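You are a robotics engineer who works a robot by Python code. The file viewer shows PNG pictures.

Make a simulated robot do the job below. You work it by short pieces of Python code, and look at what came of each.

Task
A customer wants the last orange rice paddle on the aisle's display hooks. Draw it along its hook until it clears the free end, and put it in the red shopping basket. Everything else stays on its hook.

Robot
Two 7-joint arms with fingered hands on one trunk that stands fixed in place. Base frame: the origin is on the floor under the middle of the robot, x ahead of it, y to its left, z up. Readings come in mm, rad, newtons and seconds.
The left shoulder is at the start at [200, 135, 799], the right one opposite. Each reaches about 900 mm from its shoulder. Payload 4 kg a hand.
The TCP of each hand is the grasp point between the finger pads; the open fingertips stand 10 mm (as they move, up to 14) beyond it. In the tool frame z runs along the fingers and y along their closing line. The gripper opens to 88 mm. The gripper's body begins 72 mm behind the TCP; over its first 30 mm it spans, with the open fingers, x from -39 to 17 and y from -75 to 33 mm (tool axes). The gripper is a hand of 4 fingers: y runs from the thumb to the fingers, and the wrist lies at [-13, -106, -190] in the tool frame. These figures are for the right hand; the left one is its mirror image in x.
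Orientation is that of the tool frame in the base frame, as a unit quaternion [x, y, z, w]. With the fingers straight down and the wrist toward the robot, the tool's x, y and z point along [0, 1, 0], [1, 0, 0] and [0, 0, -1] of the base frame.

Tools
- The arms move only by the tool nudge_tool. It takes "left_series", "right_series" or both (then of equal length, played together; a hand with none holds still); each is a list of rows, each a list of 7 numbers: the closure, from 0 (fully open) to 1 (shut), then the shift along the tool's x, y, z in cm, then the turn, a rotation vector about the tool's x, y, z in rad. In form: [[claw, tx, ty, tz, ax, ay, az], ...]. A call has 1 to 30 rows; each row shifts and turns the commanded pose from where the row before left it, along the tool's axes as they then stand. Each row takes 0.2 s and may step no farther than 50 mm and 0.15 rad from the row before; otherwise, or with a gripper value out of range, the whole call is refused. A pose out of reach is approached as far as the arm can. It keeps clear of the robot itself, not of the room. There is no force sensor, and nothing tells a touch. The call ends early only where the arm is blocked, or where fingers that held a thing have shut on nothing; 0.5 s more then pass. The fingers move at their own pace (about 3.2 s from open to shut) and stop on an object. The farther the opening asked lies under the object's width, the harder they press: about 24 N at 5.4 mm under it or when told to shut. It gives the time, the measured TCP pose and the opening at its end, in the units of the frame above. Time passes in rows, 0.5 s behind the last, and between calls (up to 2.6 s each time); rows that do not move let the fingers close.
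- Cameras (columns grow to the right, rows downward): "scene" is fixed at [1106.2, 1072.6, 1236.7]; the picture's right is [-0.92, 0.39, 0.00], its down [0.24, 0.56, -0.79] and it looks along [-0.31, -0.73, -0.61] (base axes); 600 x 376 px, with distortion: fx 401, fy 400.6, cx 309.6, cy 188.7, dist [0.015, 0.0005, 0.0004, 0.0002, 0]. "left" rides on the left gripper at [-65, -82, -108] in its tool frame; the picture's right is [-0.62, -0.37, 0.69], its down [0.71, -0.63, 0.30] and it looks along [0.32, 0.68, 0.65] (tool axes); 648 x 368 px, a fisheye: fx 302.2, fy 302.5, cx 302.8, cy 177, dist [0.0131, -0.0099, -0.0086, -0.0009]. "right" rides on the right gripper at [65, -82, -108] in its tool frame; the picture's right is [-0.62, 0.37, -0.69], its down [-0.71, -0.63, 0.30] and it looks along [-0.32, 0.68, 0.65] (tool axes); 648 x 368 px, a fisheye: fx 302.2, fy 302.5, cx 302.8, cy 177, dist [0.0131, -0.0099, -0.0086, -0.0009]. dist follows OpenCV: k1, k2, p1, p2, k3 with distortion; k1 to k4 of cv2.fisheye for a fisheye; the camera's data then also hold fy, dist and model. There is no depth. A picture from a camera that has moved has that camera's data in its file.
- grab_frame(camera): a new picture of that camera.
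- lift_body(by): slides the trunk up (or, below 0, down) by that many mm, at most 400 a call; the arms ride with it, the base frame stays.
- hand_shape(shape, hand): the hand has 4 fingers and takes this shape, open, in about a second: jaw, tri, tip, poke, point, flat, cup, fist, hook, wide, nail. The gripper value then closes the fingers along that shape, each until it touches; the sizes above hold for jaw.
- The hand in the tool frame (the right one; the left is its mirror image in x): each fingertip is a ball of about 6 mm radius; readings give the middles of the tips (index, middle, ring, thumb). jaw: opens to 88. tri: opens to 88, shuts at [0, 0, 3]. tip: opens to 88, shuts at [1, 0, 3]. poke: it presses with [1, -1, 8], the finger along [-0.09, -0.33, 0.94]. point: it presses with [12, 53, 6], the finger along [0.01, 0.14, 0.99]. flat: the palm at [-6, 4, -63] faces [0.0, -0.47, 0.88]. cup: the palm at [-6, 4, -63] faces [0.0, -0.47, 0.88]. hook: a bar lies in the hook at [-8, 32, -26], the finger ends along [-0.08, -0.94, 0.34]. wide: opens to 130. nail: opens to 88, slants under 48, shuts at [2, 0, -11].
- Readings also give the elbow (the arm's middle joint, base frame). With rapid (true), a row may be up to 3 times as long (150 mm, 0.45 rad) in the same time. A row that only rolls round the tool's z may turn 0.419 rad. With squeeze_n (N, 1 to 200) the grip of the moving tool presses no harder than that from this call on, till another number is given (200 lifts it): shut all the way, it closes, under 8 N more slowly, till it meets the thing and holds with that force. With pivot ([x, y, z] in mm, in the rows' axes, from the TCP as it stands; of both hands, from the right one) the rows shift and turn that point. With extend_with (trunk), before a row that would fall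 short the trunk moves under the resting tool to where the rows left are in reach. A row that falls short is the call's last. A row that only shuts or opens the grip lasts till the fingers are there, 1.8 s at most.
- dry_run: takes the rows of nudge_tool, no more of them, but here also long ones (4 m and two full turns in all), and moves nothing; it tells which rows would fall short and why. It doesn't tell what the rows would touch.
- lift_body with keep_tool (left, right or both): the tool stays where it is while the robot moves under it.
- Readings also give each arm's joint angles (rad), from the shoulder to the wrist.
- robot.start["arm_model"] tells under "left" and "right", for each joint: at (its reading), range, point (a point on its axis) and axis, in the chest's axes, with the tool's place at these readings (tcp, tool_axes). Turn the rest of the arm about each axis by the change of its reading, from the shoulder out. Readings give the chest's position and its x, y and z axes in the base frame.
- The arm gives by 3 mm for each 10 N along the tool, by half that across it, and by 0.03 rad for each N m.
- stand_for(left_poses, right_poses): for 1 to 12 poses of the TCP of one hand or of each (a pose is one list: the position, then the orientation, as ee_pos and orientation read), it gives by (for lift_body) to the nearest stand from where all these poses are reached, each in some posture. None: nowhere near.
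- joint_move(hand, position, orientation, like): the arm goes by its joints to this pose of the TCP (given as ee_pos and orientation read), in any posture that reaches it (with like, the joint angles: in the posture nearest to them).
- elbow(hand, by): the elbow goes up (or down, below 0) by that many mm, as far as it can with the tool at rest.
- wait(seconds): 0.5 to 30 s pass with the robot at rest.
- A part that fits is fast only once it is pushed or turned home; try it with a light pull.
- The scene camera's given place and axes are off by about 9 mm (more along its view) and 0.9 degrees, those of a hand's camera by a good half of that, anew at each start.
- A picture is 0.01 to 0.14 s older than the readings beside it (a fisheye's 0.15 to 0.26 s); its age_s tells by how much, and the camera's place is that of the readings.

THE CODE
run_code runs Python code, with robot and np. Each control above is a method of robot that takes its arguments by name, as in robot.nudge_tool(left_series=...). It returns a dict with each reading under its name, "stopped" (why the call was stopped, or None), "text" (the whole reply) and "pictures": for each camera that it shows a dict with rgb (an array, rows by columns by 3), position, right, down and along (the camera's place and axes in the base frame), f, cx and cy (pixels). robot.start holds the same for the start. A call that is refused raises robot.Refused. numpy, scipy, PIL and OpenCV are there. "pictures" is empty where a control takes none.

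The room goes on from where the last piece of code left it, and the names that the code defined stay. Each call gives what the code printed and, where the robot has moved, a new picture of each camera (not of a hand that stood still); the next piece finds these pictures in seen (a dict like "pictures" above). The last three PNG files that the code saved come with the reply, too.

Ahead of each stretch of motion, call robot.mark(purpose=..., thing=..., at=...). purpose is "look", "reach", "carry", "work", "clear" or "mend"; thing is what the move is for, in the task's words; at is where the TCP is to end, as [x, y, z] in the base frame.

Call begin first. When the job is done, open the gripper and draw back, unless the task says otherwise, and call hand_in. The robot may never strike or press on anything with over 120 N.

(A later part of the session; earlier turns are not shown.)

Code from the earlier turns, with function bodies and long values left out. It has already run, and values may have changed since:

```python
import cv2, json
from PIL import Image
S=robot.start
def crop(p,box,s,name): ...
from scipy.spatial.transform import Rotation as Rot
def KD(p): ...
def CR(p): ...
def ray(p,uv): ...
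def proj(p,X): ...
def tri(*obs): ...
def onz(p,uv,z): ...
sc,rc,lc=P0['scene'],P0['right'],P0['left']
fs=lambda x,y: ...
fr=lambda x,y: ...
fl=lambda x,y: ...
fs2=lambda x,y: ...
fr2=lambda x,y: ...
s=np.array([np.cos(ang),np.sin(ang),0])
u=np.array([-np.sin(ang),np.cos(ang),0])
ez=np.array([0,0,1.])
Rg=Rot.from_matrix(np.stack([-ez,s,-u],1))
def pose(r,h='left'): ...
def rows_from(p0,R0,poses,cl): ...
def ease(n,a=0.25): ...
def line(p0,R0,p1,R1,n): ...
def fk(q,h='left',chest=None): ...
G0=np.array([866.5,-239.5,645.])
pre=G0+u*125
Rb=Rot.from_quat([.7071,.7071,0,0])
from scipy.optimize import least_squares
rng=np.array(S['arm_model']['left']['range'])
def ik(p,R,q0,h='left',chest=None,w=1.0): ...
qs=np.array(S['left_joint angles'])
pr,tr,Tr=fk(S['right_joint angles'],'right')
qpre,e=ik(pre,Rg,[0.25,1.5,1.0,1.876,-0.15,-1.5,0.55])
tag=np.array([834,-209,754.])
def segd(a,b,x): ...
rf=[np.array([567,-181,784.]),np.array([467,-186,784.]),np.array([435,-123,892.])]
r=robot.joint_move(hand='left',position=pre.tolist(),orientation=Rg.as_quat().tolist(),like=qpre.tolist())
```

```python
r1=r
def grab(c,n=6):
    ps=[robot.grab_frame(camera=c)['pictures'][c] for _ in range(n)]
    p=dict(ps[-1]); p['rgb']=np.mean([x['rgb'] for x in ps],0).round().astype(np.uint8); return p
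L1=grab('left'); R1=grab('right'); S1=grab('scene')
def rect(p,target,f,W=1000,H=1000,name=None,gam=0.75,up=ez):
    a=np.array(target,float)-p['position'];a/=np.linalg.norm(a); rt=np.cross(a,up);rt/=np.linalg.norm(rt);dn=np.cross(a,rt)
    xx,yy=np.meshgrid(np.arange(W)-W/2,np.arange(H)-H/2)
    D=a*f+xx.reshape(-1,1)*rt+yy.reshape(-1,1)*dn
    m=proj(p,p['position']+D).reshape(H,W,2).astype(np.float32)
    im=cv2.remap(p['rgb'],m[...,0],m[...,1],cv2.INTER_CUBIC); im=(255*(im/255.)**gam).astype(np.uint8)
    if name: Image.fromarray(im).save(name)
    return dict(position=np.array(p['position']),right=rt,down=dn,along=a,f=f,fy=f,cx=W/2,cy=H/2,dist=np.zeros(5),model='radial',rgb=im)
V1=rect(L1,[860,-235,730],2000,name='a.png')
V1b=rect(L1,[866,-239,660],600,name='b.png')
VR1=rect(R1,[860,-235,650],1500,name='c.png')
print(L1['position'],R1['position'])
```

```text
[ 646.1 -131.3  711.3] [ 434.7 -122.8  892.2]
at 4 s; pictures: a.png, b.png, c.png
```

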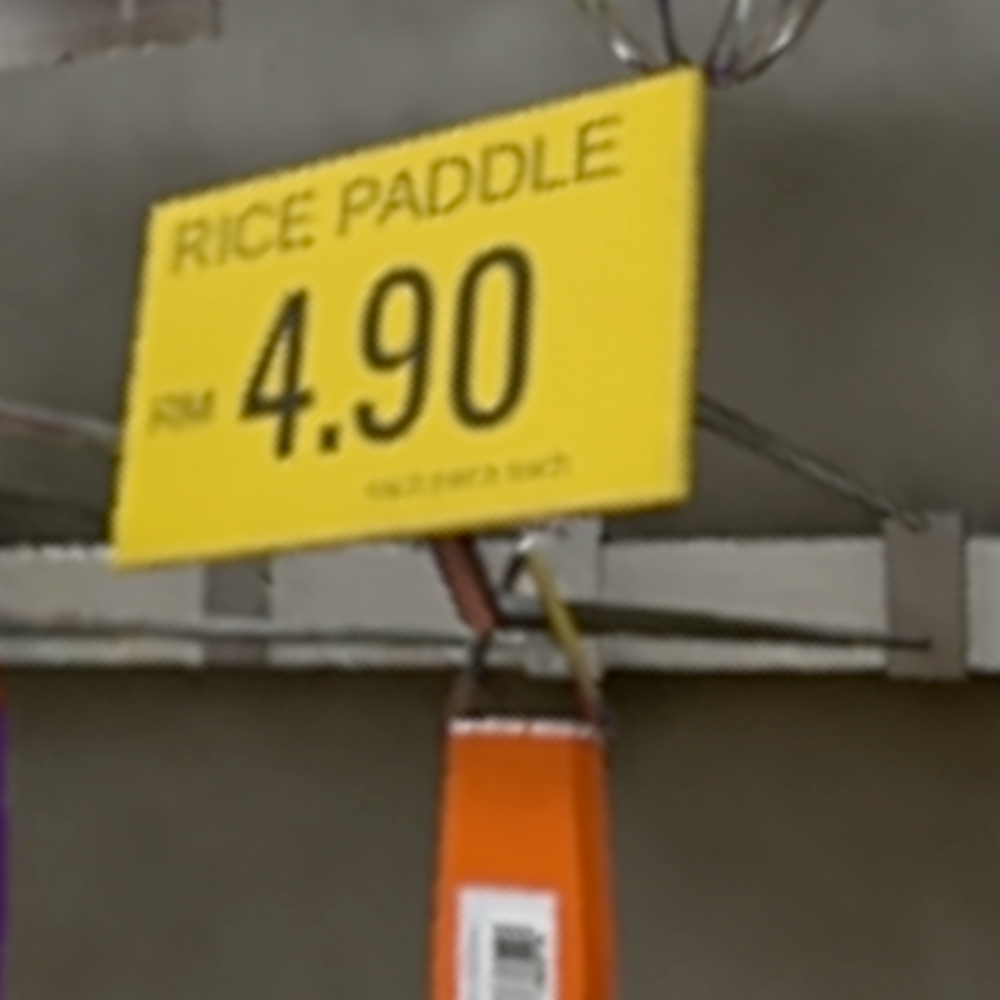

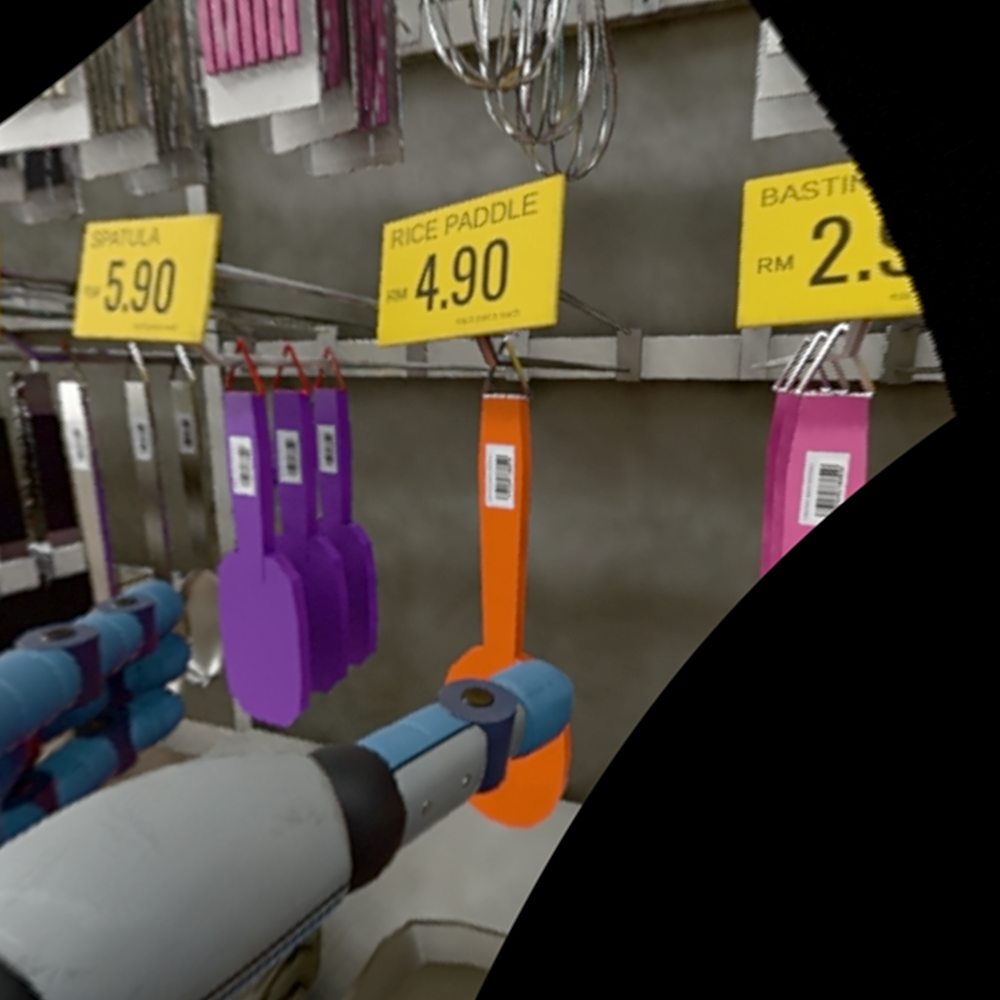

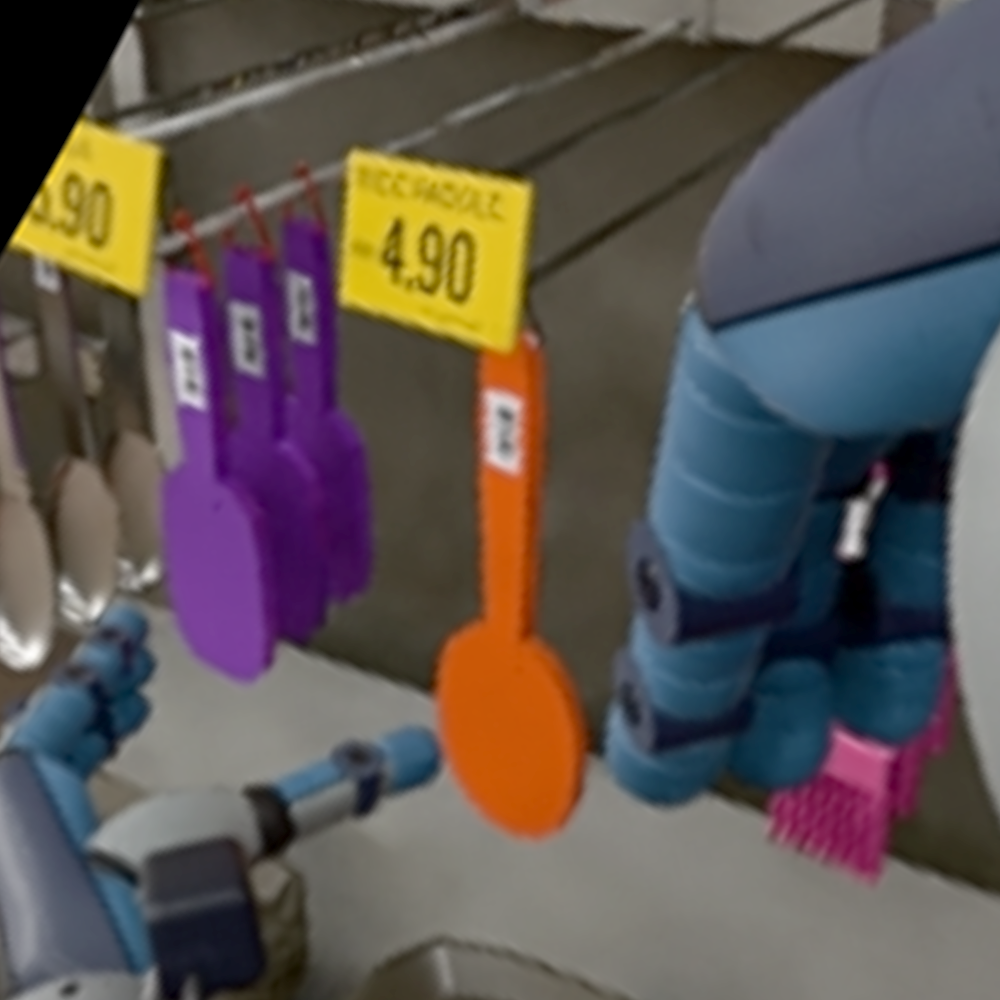

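```python
def loc(X): d=np.array(X)-G0; return np.array([d@s,d@u,X[2]])
def glob(a,b,z): return np.array([*(G0+a*s+b*u)[:2],z])
for n,a,b,c in [('TL',(153,207),(350,150),fs(443,250)),('TR',(703,66),(535,182),fs(549,201)),('BR',(690,498),(517,352),fs(574,283)),('BL',(112,571),(340,303),fs(474,336))]:
    X,e=tri((V1,a),(VR1,b),(sc,c)); X2,e2=tri((V1,a),(VR1,b)); print(n,loc(X),e,loc(X2),e2)
for n,a,b,c in [('label',(500,476),(502,431),fs(457,397)),('neck',(500,668),(503,655),fs(472,528)),('bottom',(522,827),(520,836),fs(487,673)),('plabel',(242,465),(187,370),fs(352,490))]:
    X,e=tri((V1b,a),(VR1,b),(sc,c)); X2,e2=tri((V1b,a),(VR1,b)); print(n,loc(X),e,loc(X2),e2)
pl,Rl=pose(r1); tips=pl+Rl.apply(np.array(r1['left_fingertips']))
print(loc(pl))
print('tips in L',proj(V1b,tips),'in R',proj(VR1,tips))
VS1=rect(S1,[830,-200,670],3000,name='a.png'); print('in S',proj(VS1,tips))
V1c=rect(L1,[930,-110,735],2500,name='b.png')
V1d=rect(L1,[770,-320,735],1800,name='c.png')
```

```text
TL [ 35.211  27.445 769.795] [5.6, 3.5, 7.5] [ 39.477  23.35  765.883] [2.2, 2.2]
TR [-38.042  47.437 775.25 ] [7.2, 1.8, 7.9] [-33.139  39.422 771.273] [1.6, 1.6]
BR [-39.301  59.255 731.398] [6.1, 1.4, 6.9] [-34.998  52.261 726.628] [1.3, 1.3]
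BL [ 32.953  39.667 725.286] [4.6, 3.1, 6.0] [ 36.691  36.135 721.508] [2.1, 2.1]
label [  0.236   0.535 673.131] [3.0, 1.8, 4.1] [  1.712  -0.923 670.441] [1.3, 1.3]
neck [ -0.875   1.121 588.049] [3.4, 4.5, 7.8] [ -2.61    7.703 587.713] [0.2, 0.2]
bottom [ -4.552  -8.654 494.288] [3.7, 3.5, 0.6] [-16.717  18.964 520.57 ] [1.2, 1.2]
plabel [123.629  13.528 672.526] [2.8, 3.3, 3.6] [126.475  11.621 669.881] [2.4, 2.4]
[  1.17  124.192 645.1  ]
tips in L [[163.029 614.388]
 [169.135 660.554]
 [165.024 716.28 ]
 [517.21  702.771]] in R [[148.226 618.602]
 [152.898 654.104]
 [150.747 699.335]
 [423.818 742.285]]
in S [[568.187 609.248]
 [563.623 637.364]
 [568.663 668.413]
 [679.719 546.207]]
at 4 s; pictures: a.png, b.png, c.png
```

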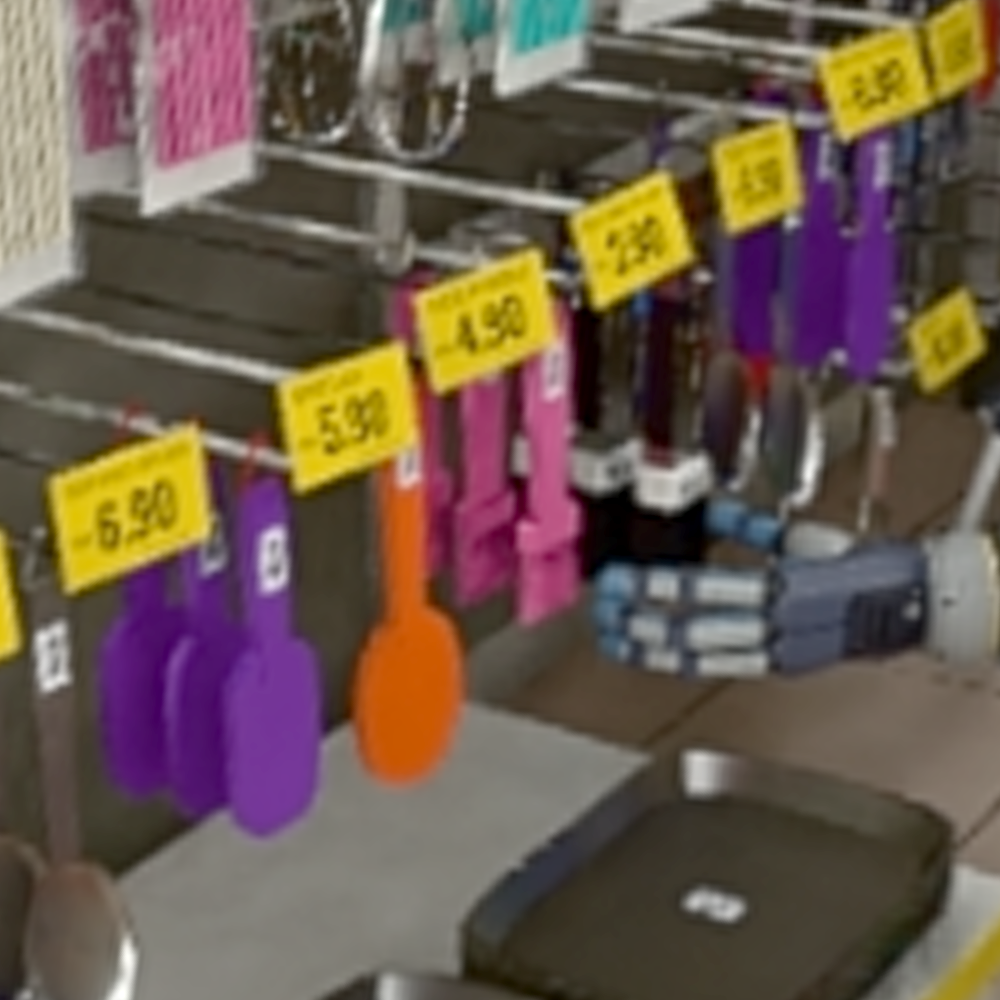

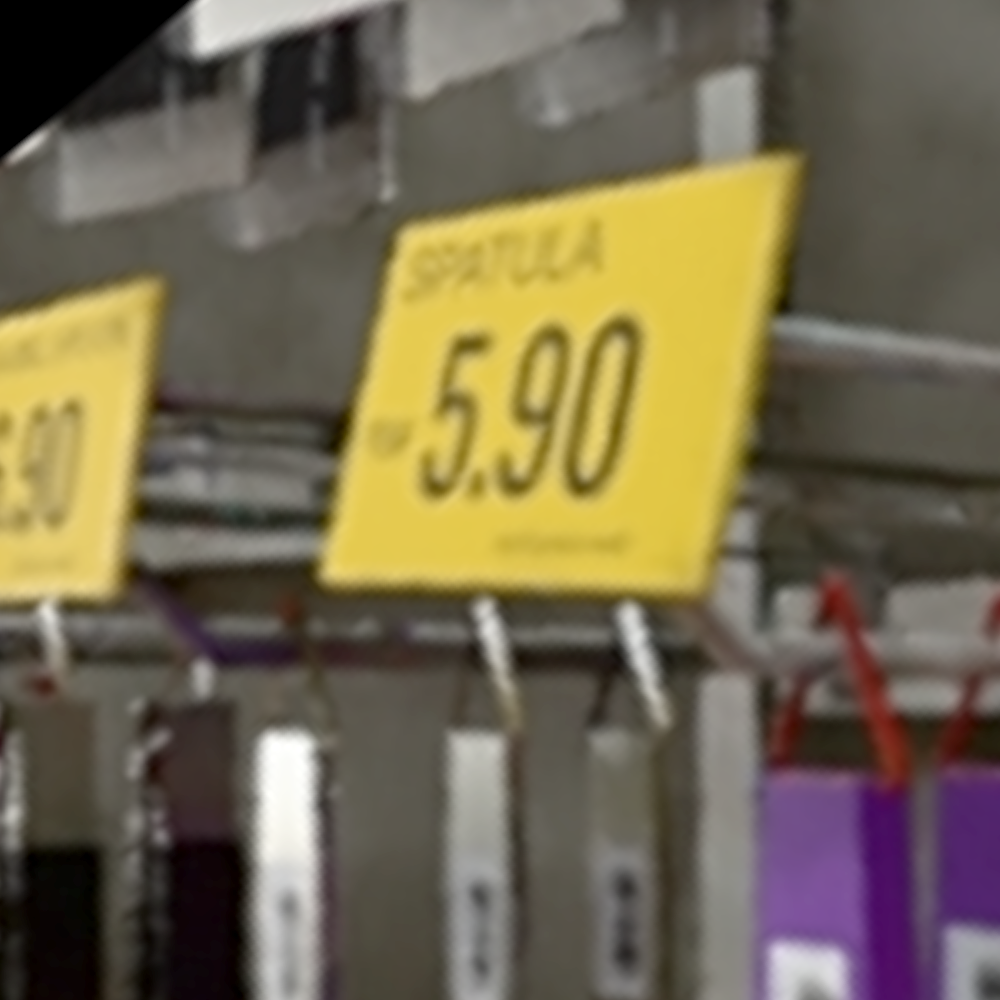

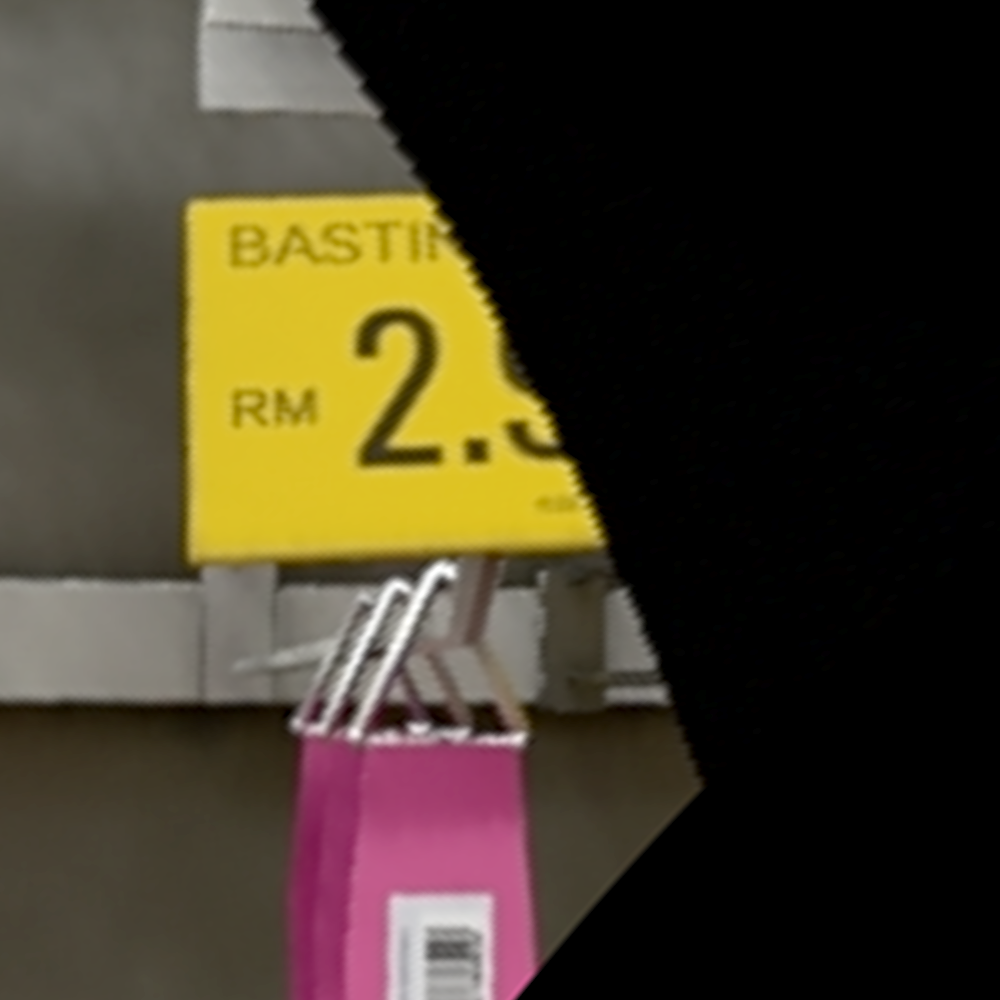

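```python
cmd=[pre.copy(),Rg]
def go(poses,cl,**kw):
    global r
    rows=rows_from(cmd[0],cmd[1],poses,cl)
    r=robot.nudge_tool(left_series=rows,**kw)
    cmd[0],cmd[1]=poses[-1][0].copy(),poses[-1][1]
    p,R=pose(r)
    print('stopped',r['stopped'],'tcp',p,'loc',loc(p),'err',p-cmd[0],(R*cmd[1].inv()).as_rotvec(),'width',r['left_grip_width'],'q',r['left_joint angles'],'tips',r['left_fingertips'])
    return r
p2=glob(0,45,636)
robot.mark(purpose="reach",thing="orange rice paddle",at=p2.tolist())
r2=go(line(*cmd,p2,Rg,7),np.linspace(0.06,0.42,7))
L2=grab('left'); R2=grab('right'); S2=grab('scene')
V2=rect(L2,glob(0,15,720),1500,name='a.png')
V2b=rect(L2,glob(20,15,670),600,name='b.png')
VR2=rect(R2,[860,-235,650],2200,name='c.png')
```

```text
stopped None tcp [ 833.9 -208.4  635.8] loc [ -1.611  45.026 635.8  ] err [-1.171 -1.106 -0.2  ] [0.001 0.001 0.001] width 51.6 q [0.054, 1.552, 1.023, 1.545, -0.093, -1.361, 0.56] tips [[-4.3, 32.3, 3.4], [9.3, 31.7, 3.2], [23.0, 32.0, 0.5], [-0.2, -30.9, 3.0]]
at 6 s; pictures: scene, left, a.png, b.png, c.png
```

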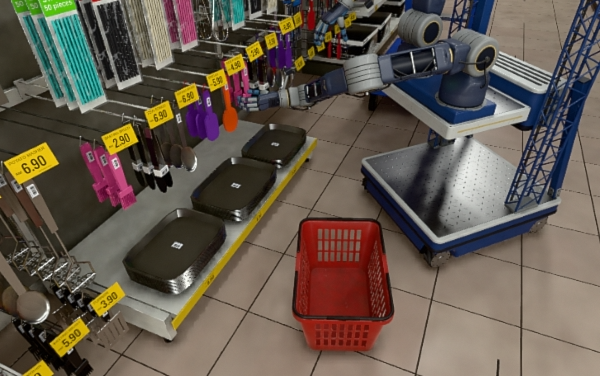

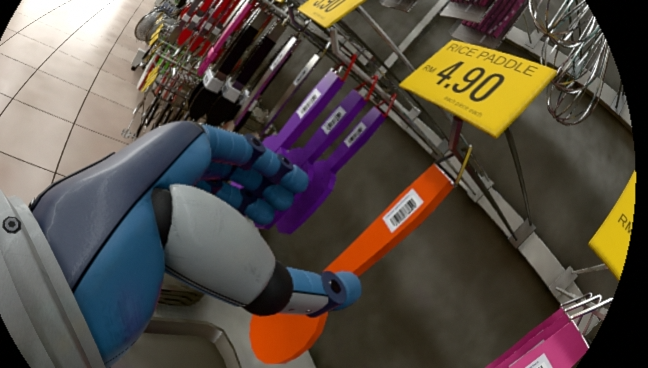

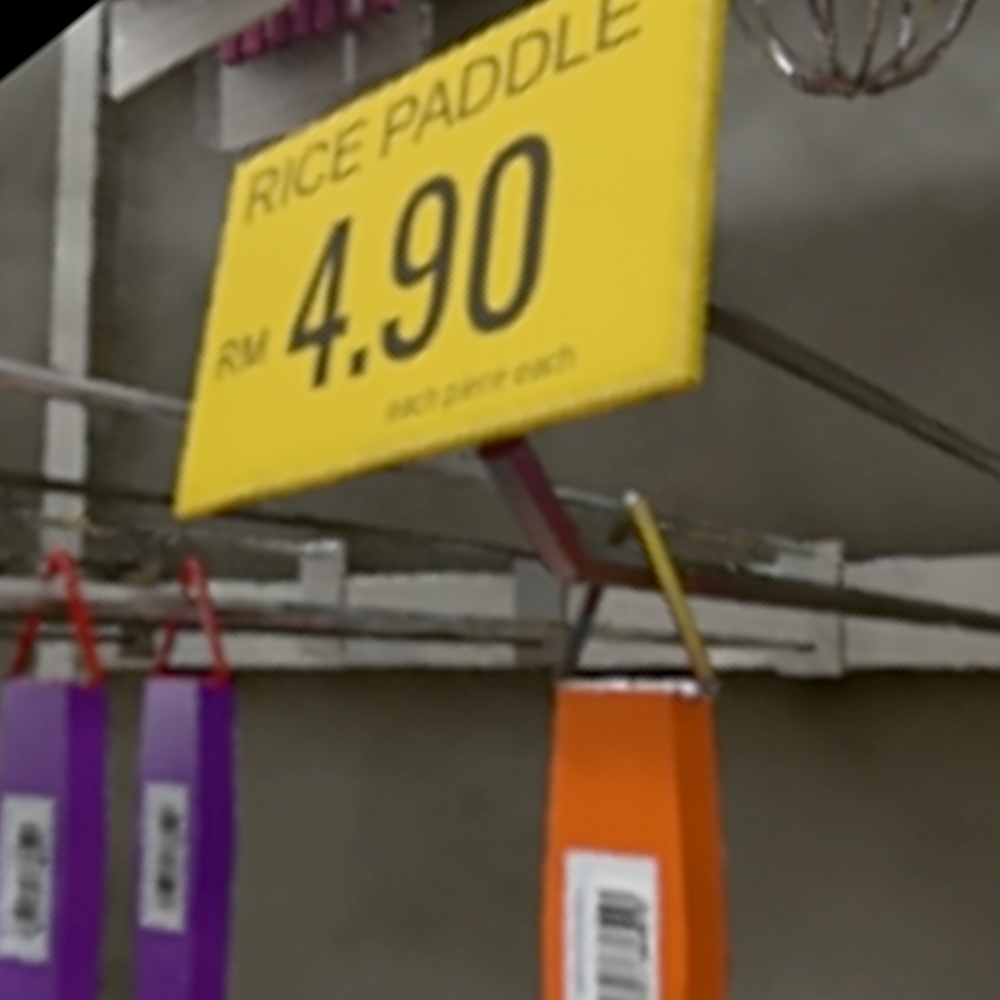

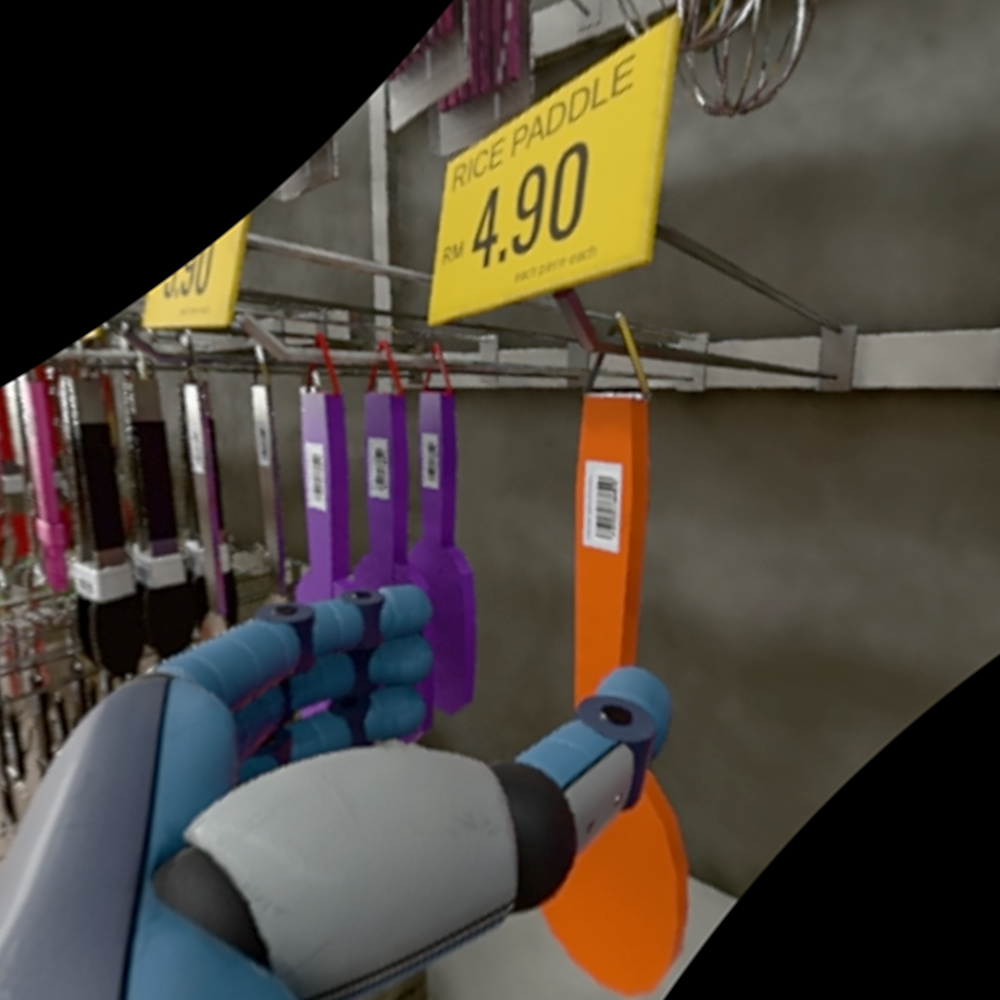

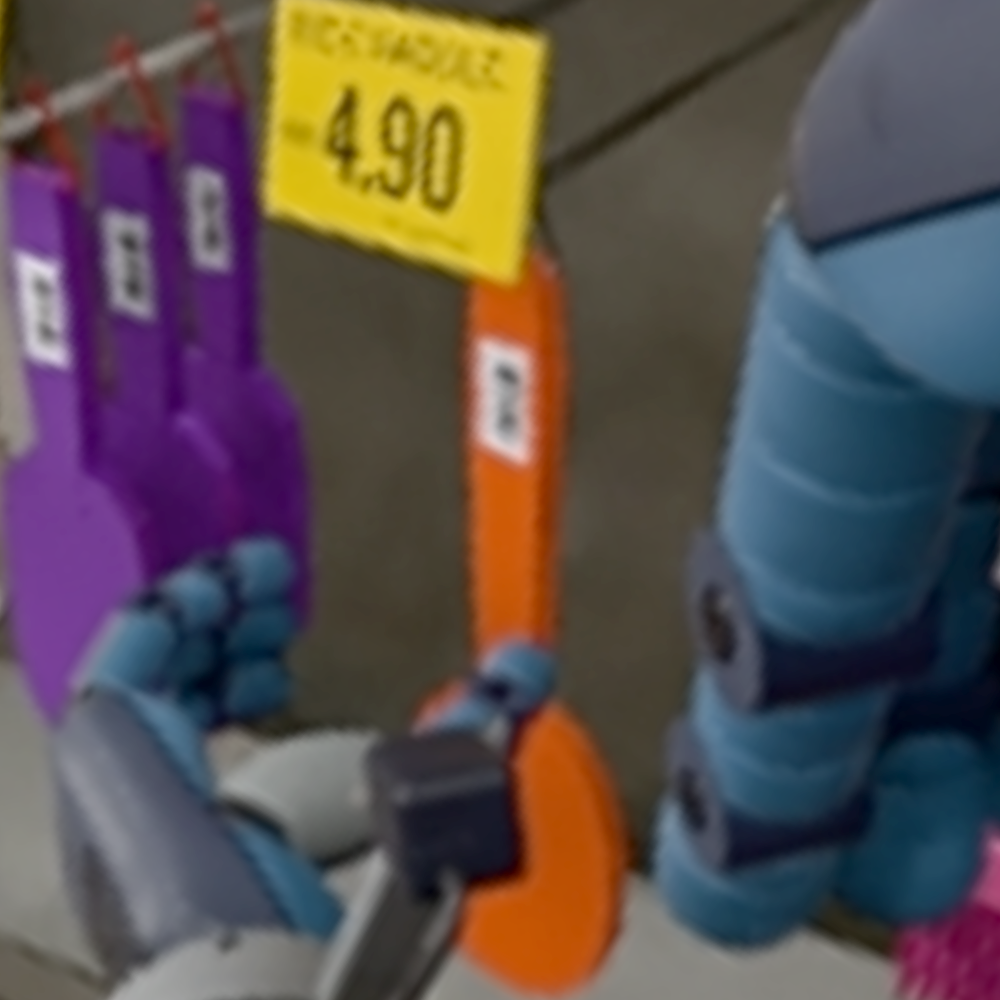

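```python
def raw(p,V,uv):
    o,d=ray(V,uv); return proj(p,o+d*300)[0]
IM={'S':(sc,'s'),'L0':(lc,'l'),'R0':(rc,'r'),'L1':(L1,'l'),'R1':(R1,'r'),'L2':(L2,'l'),'R2':(R2,'r')}
VV={'V1':('L1',V1),'V1b':('L1',V1b),'V1c':('L1',V1c),'V1d':('L1',V1d),'VR1':('R1',VR1),'VS1':('S',VS1),'V2':('L2',V2),'V2b':('L2',V2b),'VR2':('R2',VR2)}
def O(v,uv):
    if v in VV: k,V=VV[v]; return (k,raw(IM[k][0],V,uv))
    return (v,np.array(uv,float))
PT={
'TL':[O('V1',(153,207)),O('VR1',(350,150)),O('VS1',(414,292)),O('V2',(236,166))],
'TR':[O('V1',(703,66)),O('VR1',(535,182)),O('VS1',(537,249)),O('V2b',(680,14)),O('VR2',(549,36))],
'BR':[O('V1',(690,498)),O('VR1',(517,352)),O('VS1',(558,345)),O('V2',(701,382)),O('VR2',(517,286))],
'BL':[O('V1',(112,571)),O('VR1',(340,303)),O('VS1',(439,393)),O('V2',(175,520)),O('VR2',(263,213))],
'5TL':[O('V1c',(398,230)),O('VS1',(277,383))],
'5TR':[O('V1c',(805,152)),O('VS1',(404,342)),O('VR1',(163,148))],
'5BR':[O('V1c',(708,597)),O('VS1',(421,445)),O('VR1',(141,296)),O('V2b',(231,328))],
'5BL':[O('V1c',(318,585)),O('VS1',(297,493)),O('V2b',(143,326))],
'2TL':[O('V1d',(187,202)),O('VS1',(569,214))],
'2BL':[O('V1d',(190,562)),O('VS1',(596,312)),O('L2',(588,243))],
'label':[O('V1b',(500,476)),O('VR1',(502,431)),O('VS1',(408,463)),O('V2b',(602,506)),O('VR2',(503,401)),O('R0',fr(506,508))],
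'labTR':[O('V1',(559,892)),O('V2',(659,858)),O('VR2',(533,350))],
'labTL':[O('V1',(459,886)),O('V2',(566,850)),O('VR2',(476,337))],
'pl1':[O('V1b',(242,465)),O('VR1',(187,370)),O('VS1',(273,560)),O('V2b',(316,476)),O('VR2',(42,310)),O('R0',fr(396,203))],
'pl2':[O('V1b',(289,456)),O('VR1',(247,340)),O('V2b',(378,468)),O('VR2',(128,264))],
'pl3':[O('V1b',(327,448)),O('VR1',(301,307)),O('V2b',(430,460)),O('VR2',(207,218))],
'apex':[O('V1',(528,540)),O('V2',(632,497))],
'bend':[O('V1',(490,622)),O('V2',(577,570))],
'hFL':[O('V1',(447,735)),O('V2',(556,692))],
'hFR':[O('V1',(572,738)),O('V2',(674,698))],
'hBR':[O('V1',(605,740)),O('V2',(713,700))],
'base':[O('V1',(930,645)),O('V2b',(836,377))],
'b1':[O('L0',fl(452,212)),O('S',fs2(170,315)),O('R0',fr2(447,345))],
'b2':[O('L0',fl(318,270)),O('S',fs2(158,427)),O('R0',fr2(420,220))],
'b3':[O('L0',fl(572,767)),O('S',fs2(685,322))],
'b4':[O('L0',fl(413,800)),O('S',fs2(704,437))],
'tile1':[O('L0',fl(795,85)),O('R0',fr2(617,425))],
}
def tipsof(r): p,R=pose(r); return p+R.apply(np.array(r['left_fingertips']))
t1,t2=tipsof(r1),tipsof(r2)
KN=[(t1[0],O('V1b',(158,607))),(t1[1],O('V1b',(165,657))),(t1[2],O('V1b',(160,712))),(t1[3],O('V1b',(537,697))),
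(t1[0],O('VR1',(124,627))),(t1[3],O('VR1',(413,755))),(t1[0],O('VS1',(613,580))),(t1[3],O('VS1',(722,515))),
(t2[0],O('V2b',(408,610))),(t2[1],O('V2b',(408,660))),(t2[2],O('V2b',(403,712))),(t2[3],O('V2b',(634,702))),
(t2[0],O('VR2',(265,567))),(t2[1],O('VR2',(268,630))),(t2[2],O('VR2',(262,685))),(t2[3],O('VR2',(522,675)))]
def corr(p,c,e=np.zeros(6)):
    C=CR(p); q=dict(p); C2=Rot.from_rotvec(e[3:]).as_matrix()@C@Rot.from_rotvec(c[3:]).as_matrix()
    q['position']=p['position']+C@c[:3]+e[:3]; q['right'],q['down'],q['along']=C2.T; return q
def BA():
    names=list(PT); X0=np.array([tri(*[(IM[k][0],uv) for k,uv in PT[n]])[0] for n in names]); ims=list(IM)
    def un(x):
        c={'s':x[:6],'l':x[6:12],'r':x[12:18]}; e=x[18:18+6*len(ims)].reshape(-1,6); X=x[18+6*len(ims):].reshape(-1,3)
        return c,e,X,{k:corr(IM[k][0],c[IM[k][1]],e[i]) for i,k in enumerate(ims)}
    def f(x):
        c,e,X,C=un(x); res=[c['s']/([7]*3+[.012]*3),c['l']/([3.5]*3+[.007]*3),c['r']/([3.5]*3+[.007]*3),(e/([.6]*3+[.0015]*3)).ravel()]
        for n,Xi in zip(names,X):
            for k,uv in PT[n]: res.append((proj(C[k],Xi)[0]-uv)/0.5)
            if n.startswith('tile'): res.append([Xi[2]])
        for Xi,(k,uv) in KN: res.append((proj(C[k],Xi)[0]-uv)/(0.5+2*C[k]['f']/np.linalg.norm(Xi-C[k]['position'])))
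        return np.concatenate(res)
    x0=np.r_[np.zeros(18+6*len(ims)),X0.ravel()]
    o=least_squares(f,x0,loss='soft_l1',x_scale=np.r_[np.tile([1,1,1,.003,.003,.003],3+len(ims)),np.ones(X0.size)],max_nfev=40)
    c,e,X,C=un(o.x); print('rms',np.sqrt(np.mean(o.fun**2)),c)
    return c,dict(zip(names,X)),C
cc,XX,CC=BA()
for n,X in XX.items(): print(n,loc(X).round(1),X.round(1),[round(float(np.linalg.norm(proj(CC[k],X)[0]-uv)),1) for k,uv in PT[n]])
print([ (k,(proj(CC[k],X)[0]-uv).round(1)) for X,(k,uv) in KN])
```

```text
rms 9.984861006713974 {'s': array([-4.968,  6.16 , -5.163, -0.006, -0.011, -0.002]), 'l': array([-0.804, -0.414,  3.067, -0.012,  0.   ,  0.004]), 'r': array([ 5.674,  0.255, -1.149, -0.009, -0.003,  0.005])}
TL [ 44.6   8.4 764.1] [ 892.6 -202.3  764.1] [0.1, 0.1, 0.8, 0.1]
TR [-30.9  26.1 770.2] [ 826.1 -242.4  770.2] [0.1, 0.3, 0.4, 0.2, 0.2]
BR [-32.3  37.9 723.5] [ 816.9 -234.9  723.5] [0.1, 0.2, 0.4, 0.1, 0.7]
BL [ 42.9  19.9 717.4] [ 883.3 -195.3  717.4] [0.2, 0.1, 0.4, 0.2, 0.2]
5TL [174.2  29.8 768.9] [970.4 -96.5 768.9] [0.1, 0.1]
5TR [ 94.6  38.5 764.8] [ 907.3 -145.8  764.8] [0.1, 0.2, 0.3]
5BR [100.2  47.6 718.3] [ 904.9 -135.4  718.3] [0.3, 0.9, 0.8, 0.6]
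5BL [176.8  40.4 723. ] [964.8 -87.1 723. ] [0.7, 0.3, 0.8]
2TL [-85.    9.  767.7] [ 799.4 -292.4  767.7] [0.0, 0.2]
2BL [-86.   26.7 722.3] [ 786.3 -280.5  722.3] [0.4, 0.7, 0.3]
label [  7.7 -23.2 661.9] [ 888.2 -250.8  661.9] [0.2, 0.3, 0.4, 0.0, 0.1, 0.2]
labTR [  1.  -23.9 676.4] [ 883.9 -255.9  676.4] [0.2, 0.4, 0.5]
labTL [ 14.9 -24.2 676.4] [ 894.  -246.4  676.4] [0.2, 0.2, 0.4]
pl1 [136.8  -6.7 662.4] [ 969.1 -148.8  662.4] [0.3, 0.1, 0.2, 0.2, 0.3, 0.1]
pl2 [136.6 -41.9 662.1] [ 993.5 -174.1  662.1] [0.2, 0.2, 0.1, 0.2]
pl3 [138.9 -80.3 661.9] [1022.  -199.9  661.9] [0.1, 0.1, 0.1, 0.1]
apex [  7.2 -29.3 722.8] [ 892.1 -255.5  722.8] [0.3, 0.2]
bend [  6.1 -11.7 711.9] [ 879.  -243.6  711.9] [0.2, 0.1]
hFL [ 17.9 -27.4 696.6] [ 898.4 -246.6  696.6] [0.2, 0.1]
hFR [ -0.5 -25.1 696.3] [ 883.6 -257.8  696.3] [0.3, 0.2]
hBR [ -3.6 -30.4 695.9] [ 885.2 -263.8  695.9] [0.2, 0.1]
base [  24.1 -582.7  709. ] [1290.7 -639.7  709. ] [0.7, 0.5]
b1 [259.8 355.4 236.1] [804.2 196.3 236.1] [0.4, 0.6, 0.1]
b2 [336.5 386.6 236.9] [837.3 272.2 236.9] [0.3, 0.3, 0.5]
b3 [154.5 624.1 240. ] [541.1 315.1 240. ] [0.0, 0.0]
b4 [231.4 655.5 241.4] [574.3 391.3 241.4] [0.1, 0.1]
tile1 [ 97.5 214.8  14.9] [786.2 -17.7  14.9] [0.8, 80.8]
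[('L1', array([-0.1, -0.6])), ('L1', array([ 0.7, -1.6])), ('L1', array([ 0.4, -0.8])), ('L1', array([-4.3, -6.8])), ('R1', array([0.3, 0.7])), ('R1', array([-0.3, -2.1])), ('S', array([0.6, 0.5])), ('S', array([0.8, 0.9])), ('L2', array([0.3, 1.9])), ('L2', array([1.9, 1.9])), ('L2', array([2.1, 0.6])), ('L2', array([-1.9, -4.1])), ('R2', array([-0.6,  1.1])), ('R2', array([0.8, 0.6])), ('R2', array([0.8, 0.7])), ('R2', array([-0.1, -1.6]))]
at 6 s; pictures: none, as the robot has not moved
```

```python
PT['tile1']=[O('L0',fl(795,85)),O('R0',fr2(592,845))]
PT['tile2']=[O('L0',fl(411,113)),O('R0',fr2(617,425))]
cc,XX,CC=BA()
for n,X in XX.items():
    ob=[(IM[k][0],uv) for k,uv in PT[n] if k in('L1','L2')]
    print(n,loc(X).round(1),X.round(1),[round(float(np.linalg.norm(proj(CC[k],X)[0]-uv)),1) for k,uv in PT[n]], loc(tri(*ob)[0]).round(1) if len(ob)==2 else '')
print([ (k,(proj(CC[k],X)[0]-uv).round(1)) for X,(k,uv) in KN])
print(loc(L1['position']),loc(L2['position']),loc(CC['L1']['position']),loc(CC['L2']['position']))
```

```text
rms 0.4520233869301655 {'s': array([-5.146,  4.478, -2.561, -0.007, -0.011, -0.   ]), 'l': array([-1.328, -0.035,  3.45 , -0.008,  0.003,  0.004]), 'r': array([ 3.918,  1.606,  1.01 , -0.005,  0.001,  0.005])}
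TL [ 44.4   9.  764.1] [ 892.  -202.1  764.1] [0.2, 0.1, 0.8, 0.2] [ 48.4   4.  769.8]
TR [-31.   26.6 769.9] [ 825.7 -242.1  769.9] [0.1, 0.2, 0.3, 0.2, 0.2] [-29.7  19.7 776.6]
BR [-32.2  38.1 723.3] [ 816.8 -234.7  723.3] [0.0, 0.2, 0.3, 0.1, 0.7] [-30.   28.8 727.7]
BL [ 42.8  20.4 717.6] [ 882.9 -195.1  717.6] [0.2, 0.1, 0.4, 0.2, 0.2] [ 47.   15.3 721.2]
5TL [173.9  30.2 769.3] [969.8 -96.4 769.3] [0.0, 0.1] 
5TR [ 94.3  39.1 764.9] [ 906.7 -145.7  764.9] [0.1, 0.1, 0.3] 
5BR [ 99.9  48.1 718.5] [ 904.4 -135.3  718.5] [0.3, 0.8, 0.8, 0.6] [105.7  45.3 722.1]
5BL [176.5  40.7 723.5] [964.4 -87.  723.5] [0.7, 0.3, 0.7] [183.4  39.6 727.2]
2TL [-85.    9.5 767.4] [ 799.1 -292.1  767.4] [0.1, 0.2] 
2BL [-85.8  27.  722. ] [ 786.2 -280.1  722. ] [0.4, 0.6, 0.3] [-87.7  15.5 726.2]
label [  8.  -23.  662.2] [ 888.3 -250.4  662.2] [0.1, 0.3, 0.3, 0.0, 0.1, 0.1] [ 10.9 -30.4 663.5]
labTR [  1.2 -23.6 676.6] [ 883.9 -255.6  676.6] [0.3, 0.4, 0.5] [  3.9 -31.  678.4]
labTL [ 15.1 -23.9 676.7] [ 894.  -246.1  676.7] [0.1, 0.2, 0.4] [ 19.8 -34.4 678.2]
pl1 [136.7  -6.3 663.1] [ 968.7 -148.6  663.1] [0.3, 0.0, 0.2, 0.2, 0.3, 0.1] [144.2 -10.8 664.7]
pl2 [136.4 -41.4 662.9] [ 993.  -173.8  662.9] [0.2, 0.2, 0.1, 0.2] [144.  -47.  664.8]
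pl3 [138.9 -79.7 662.9] [1021.6 -199.6  662.9] [0.0, 0.1, 0.1, 0.1] [147.1 -87.2 664.8]
apex [  7.  -28.5 723. ] [ 891.4 -255.   723. ] [0.3, 0.2] [ 12.3 -41.5 727.5]
bend [  6.1 -11.1 712. ] [ 878.7 -243.2  712. ] [0.2, 0.1] [ 10.9 -22.2 715.6]
hFL [ 17.9 -26.7 696.9] [ 898.  -246.1  696.9] [0.2, 0.2] [ 23.2 -37.9 699.6]
hFR [ -0.5 -24.4 696.5] [ 883.2 -257.4  696.5] [0.2, 0.2] [  4.2 -37.4 699.1]
hBR [ -3.5 -29.7 696.1] [ 884.7 -263.2  696.1] [0.1, 0.1] [  1.5 -44.1 698.7]
base [   3.6 -430.3  709.5] [1169.7 -544.9  709.5] [0.1, 0.1] [  29.3 -589.5  716.2]
b1 [259.3 353.  236.1] [805.5 194.3 236.1] [0.3, 0.7, 0.1] 
b2 [335.8 384.3 236.8] [838.5 270.1 236.8] [0.2, 0.1, 0.3] 
b3 [154.5 622.4 239.6] [542.3 313.8 239.6] [0.0, 0.1] 
b4 [231.4 653.5 241.1] [575.7 389.8 241.1] [0.1, 0.1] 
tile1 [ 94.6 207.4  -0.1] [789.3 -25.   -0.1] [0.1, 0.2] 
tile2 [394.7 209.5   0.1] [1002.6  186.1    0.1] [0.2, 0.2] 
[('L1', array([ 0. , -0.3])), ('L1', array([ 0.7, -1.3])), ('L1', array([ 0.3, -0.4])), ('L1', array([-3.4, -6.4])), ('R1', array([0.2, 0.5])), ('R1', array([-0.4, -2.1])), ('S', array([0.6, 0.6])), ('S', array([0.8, 0.8])), ('L2', array([0.3, 2.5])), ('L2', array([1.8, 2.5])), ('L2', array([1.9, 1.2])), ('L2', array([-1.6, -3.5])), ('R2', array([-0.7,  1.2])), ('R2', array([0.6, 0.7])), ('R2', array([0.6, 0.8])), ('R2', array([-0.1, -1.5]))]
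[-82.17  231.369 711.3  ] [-84.515 151.219 701.1  ] [-79.427 229.708 708.728] [-81.361 150.327 699.726]
at 6 s; pictures: none, as the robot has not moved
```

```python
p3=glob(7.5,-27,630)
robot.mark(purpose="reach",thing="orange rice paddle",at=p3.tolist())
r3=go(line(*cmd,p3,Rg,7),np.linspace(0.44,0.56,7))
L3=grab('left'); R3=grab('right'); S3=grab('scene')
V3=rect(L3,glob(7,-10,712),1300,name='a.png')
V3b=rect(L3,glob(7,-27,650),900,name='b.png')
VR3=rect(R3,glob(7,-27,650),2200,name='c.png')
```

```text
stopped None tcp [ 891.4 -253.5  630.6] loc [  8.043 -27.41  630.6  ] err [0.675 0.086 0.6  ] [0.001 0.003 0.002] width 39.4 q [-0.112, 1.611, 1.035, 1.162, -0.061, -1.15, 0.559] tips [[-5.5, 24.6, 3.3], [8.4, 24.2, 3.0], [22.6, 25.7, 0.3], [0.2, -26.2, 2.0]]
at 8 s; pictures: scene, left, a.png, b.png, c.png
```

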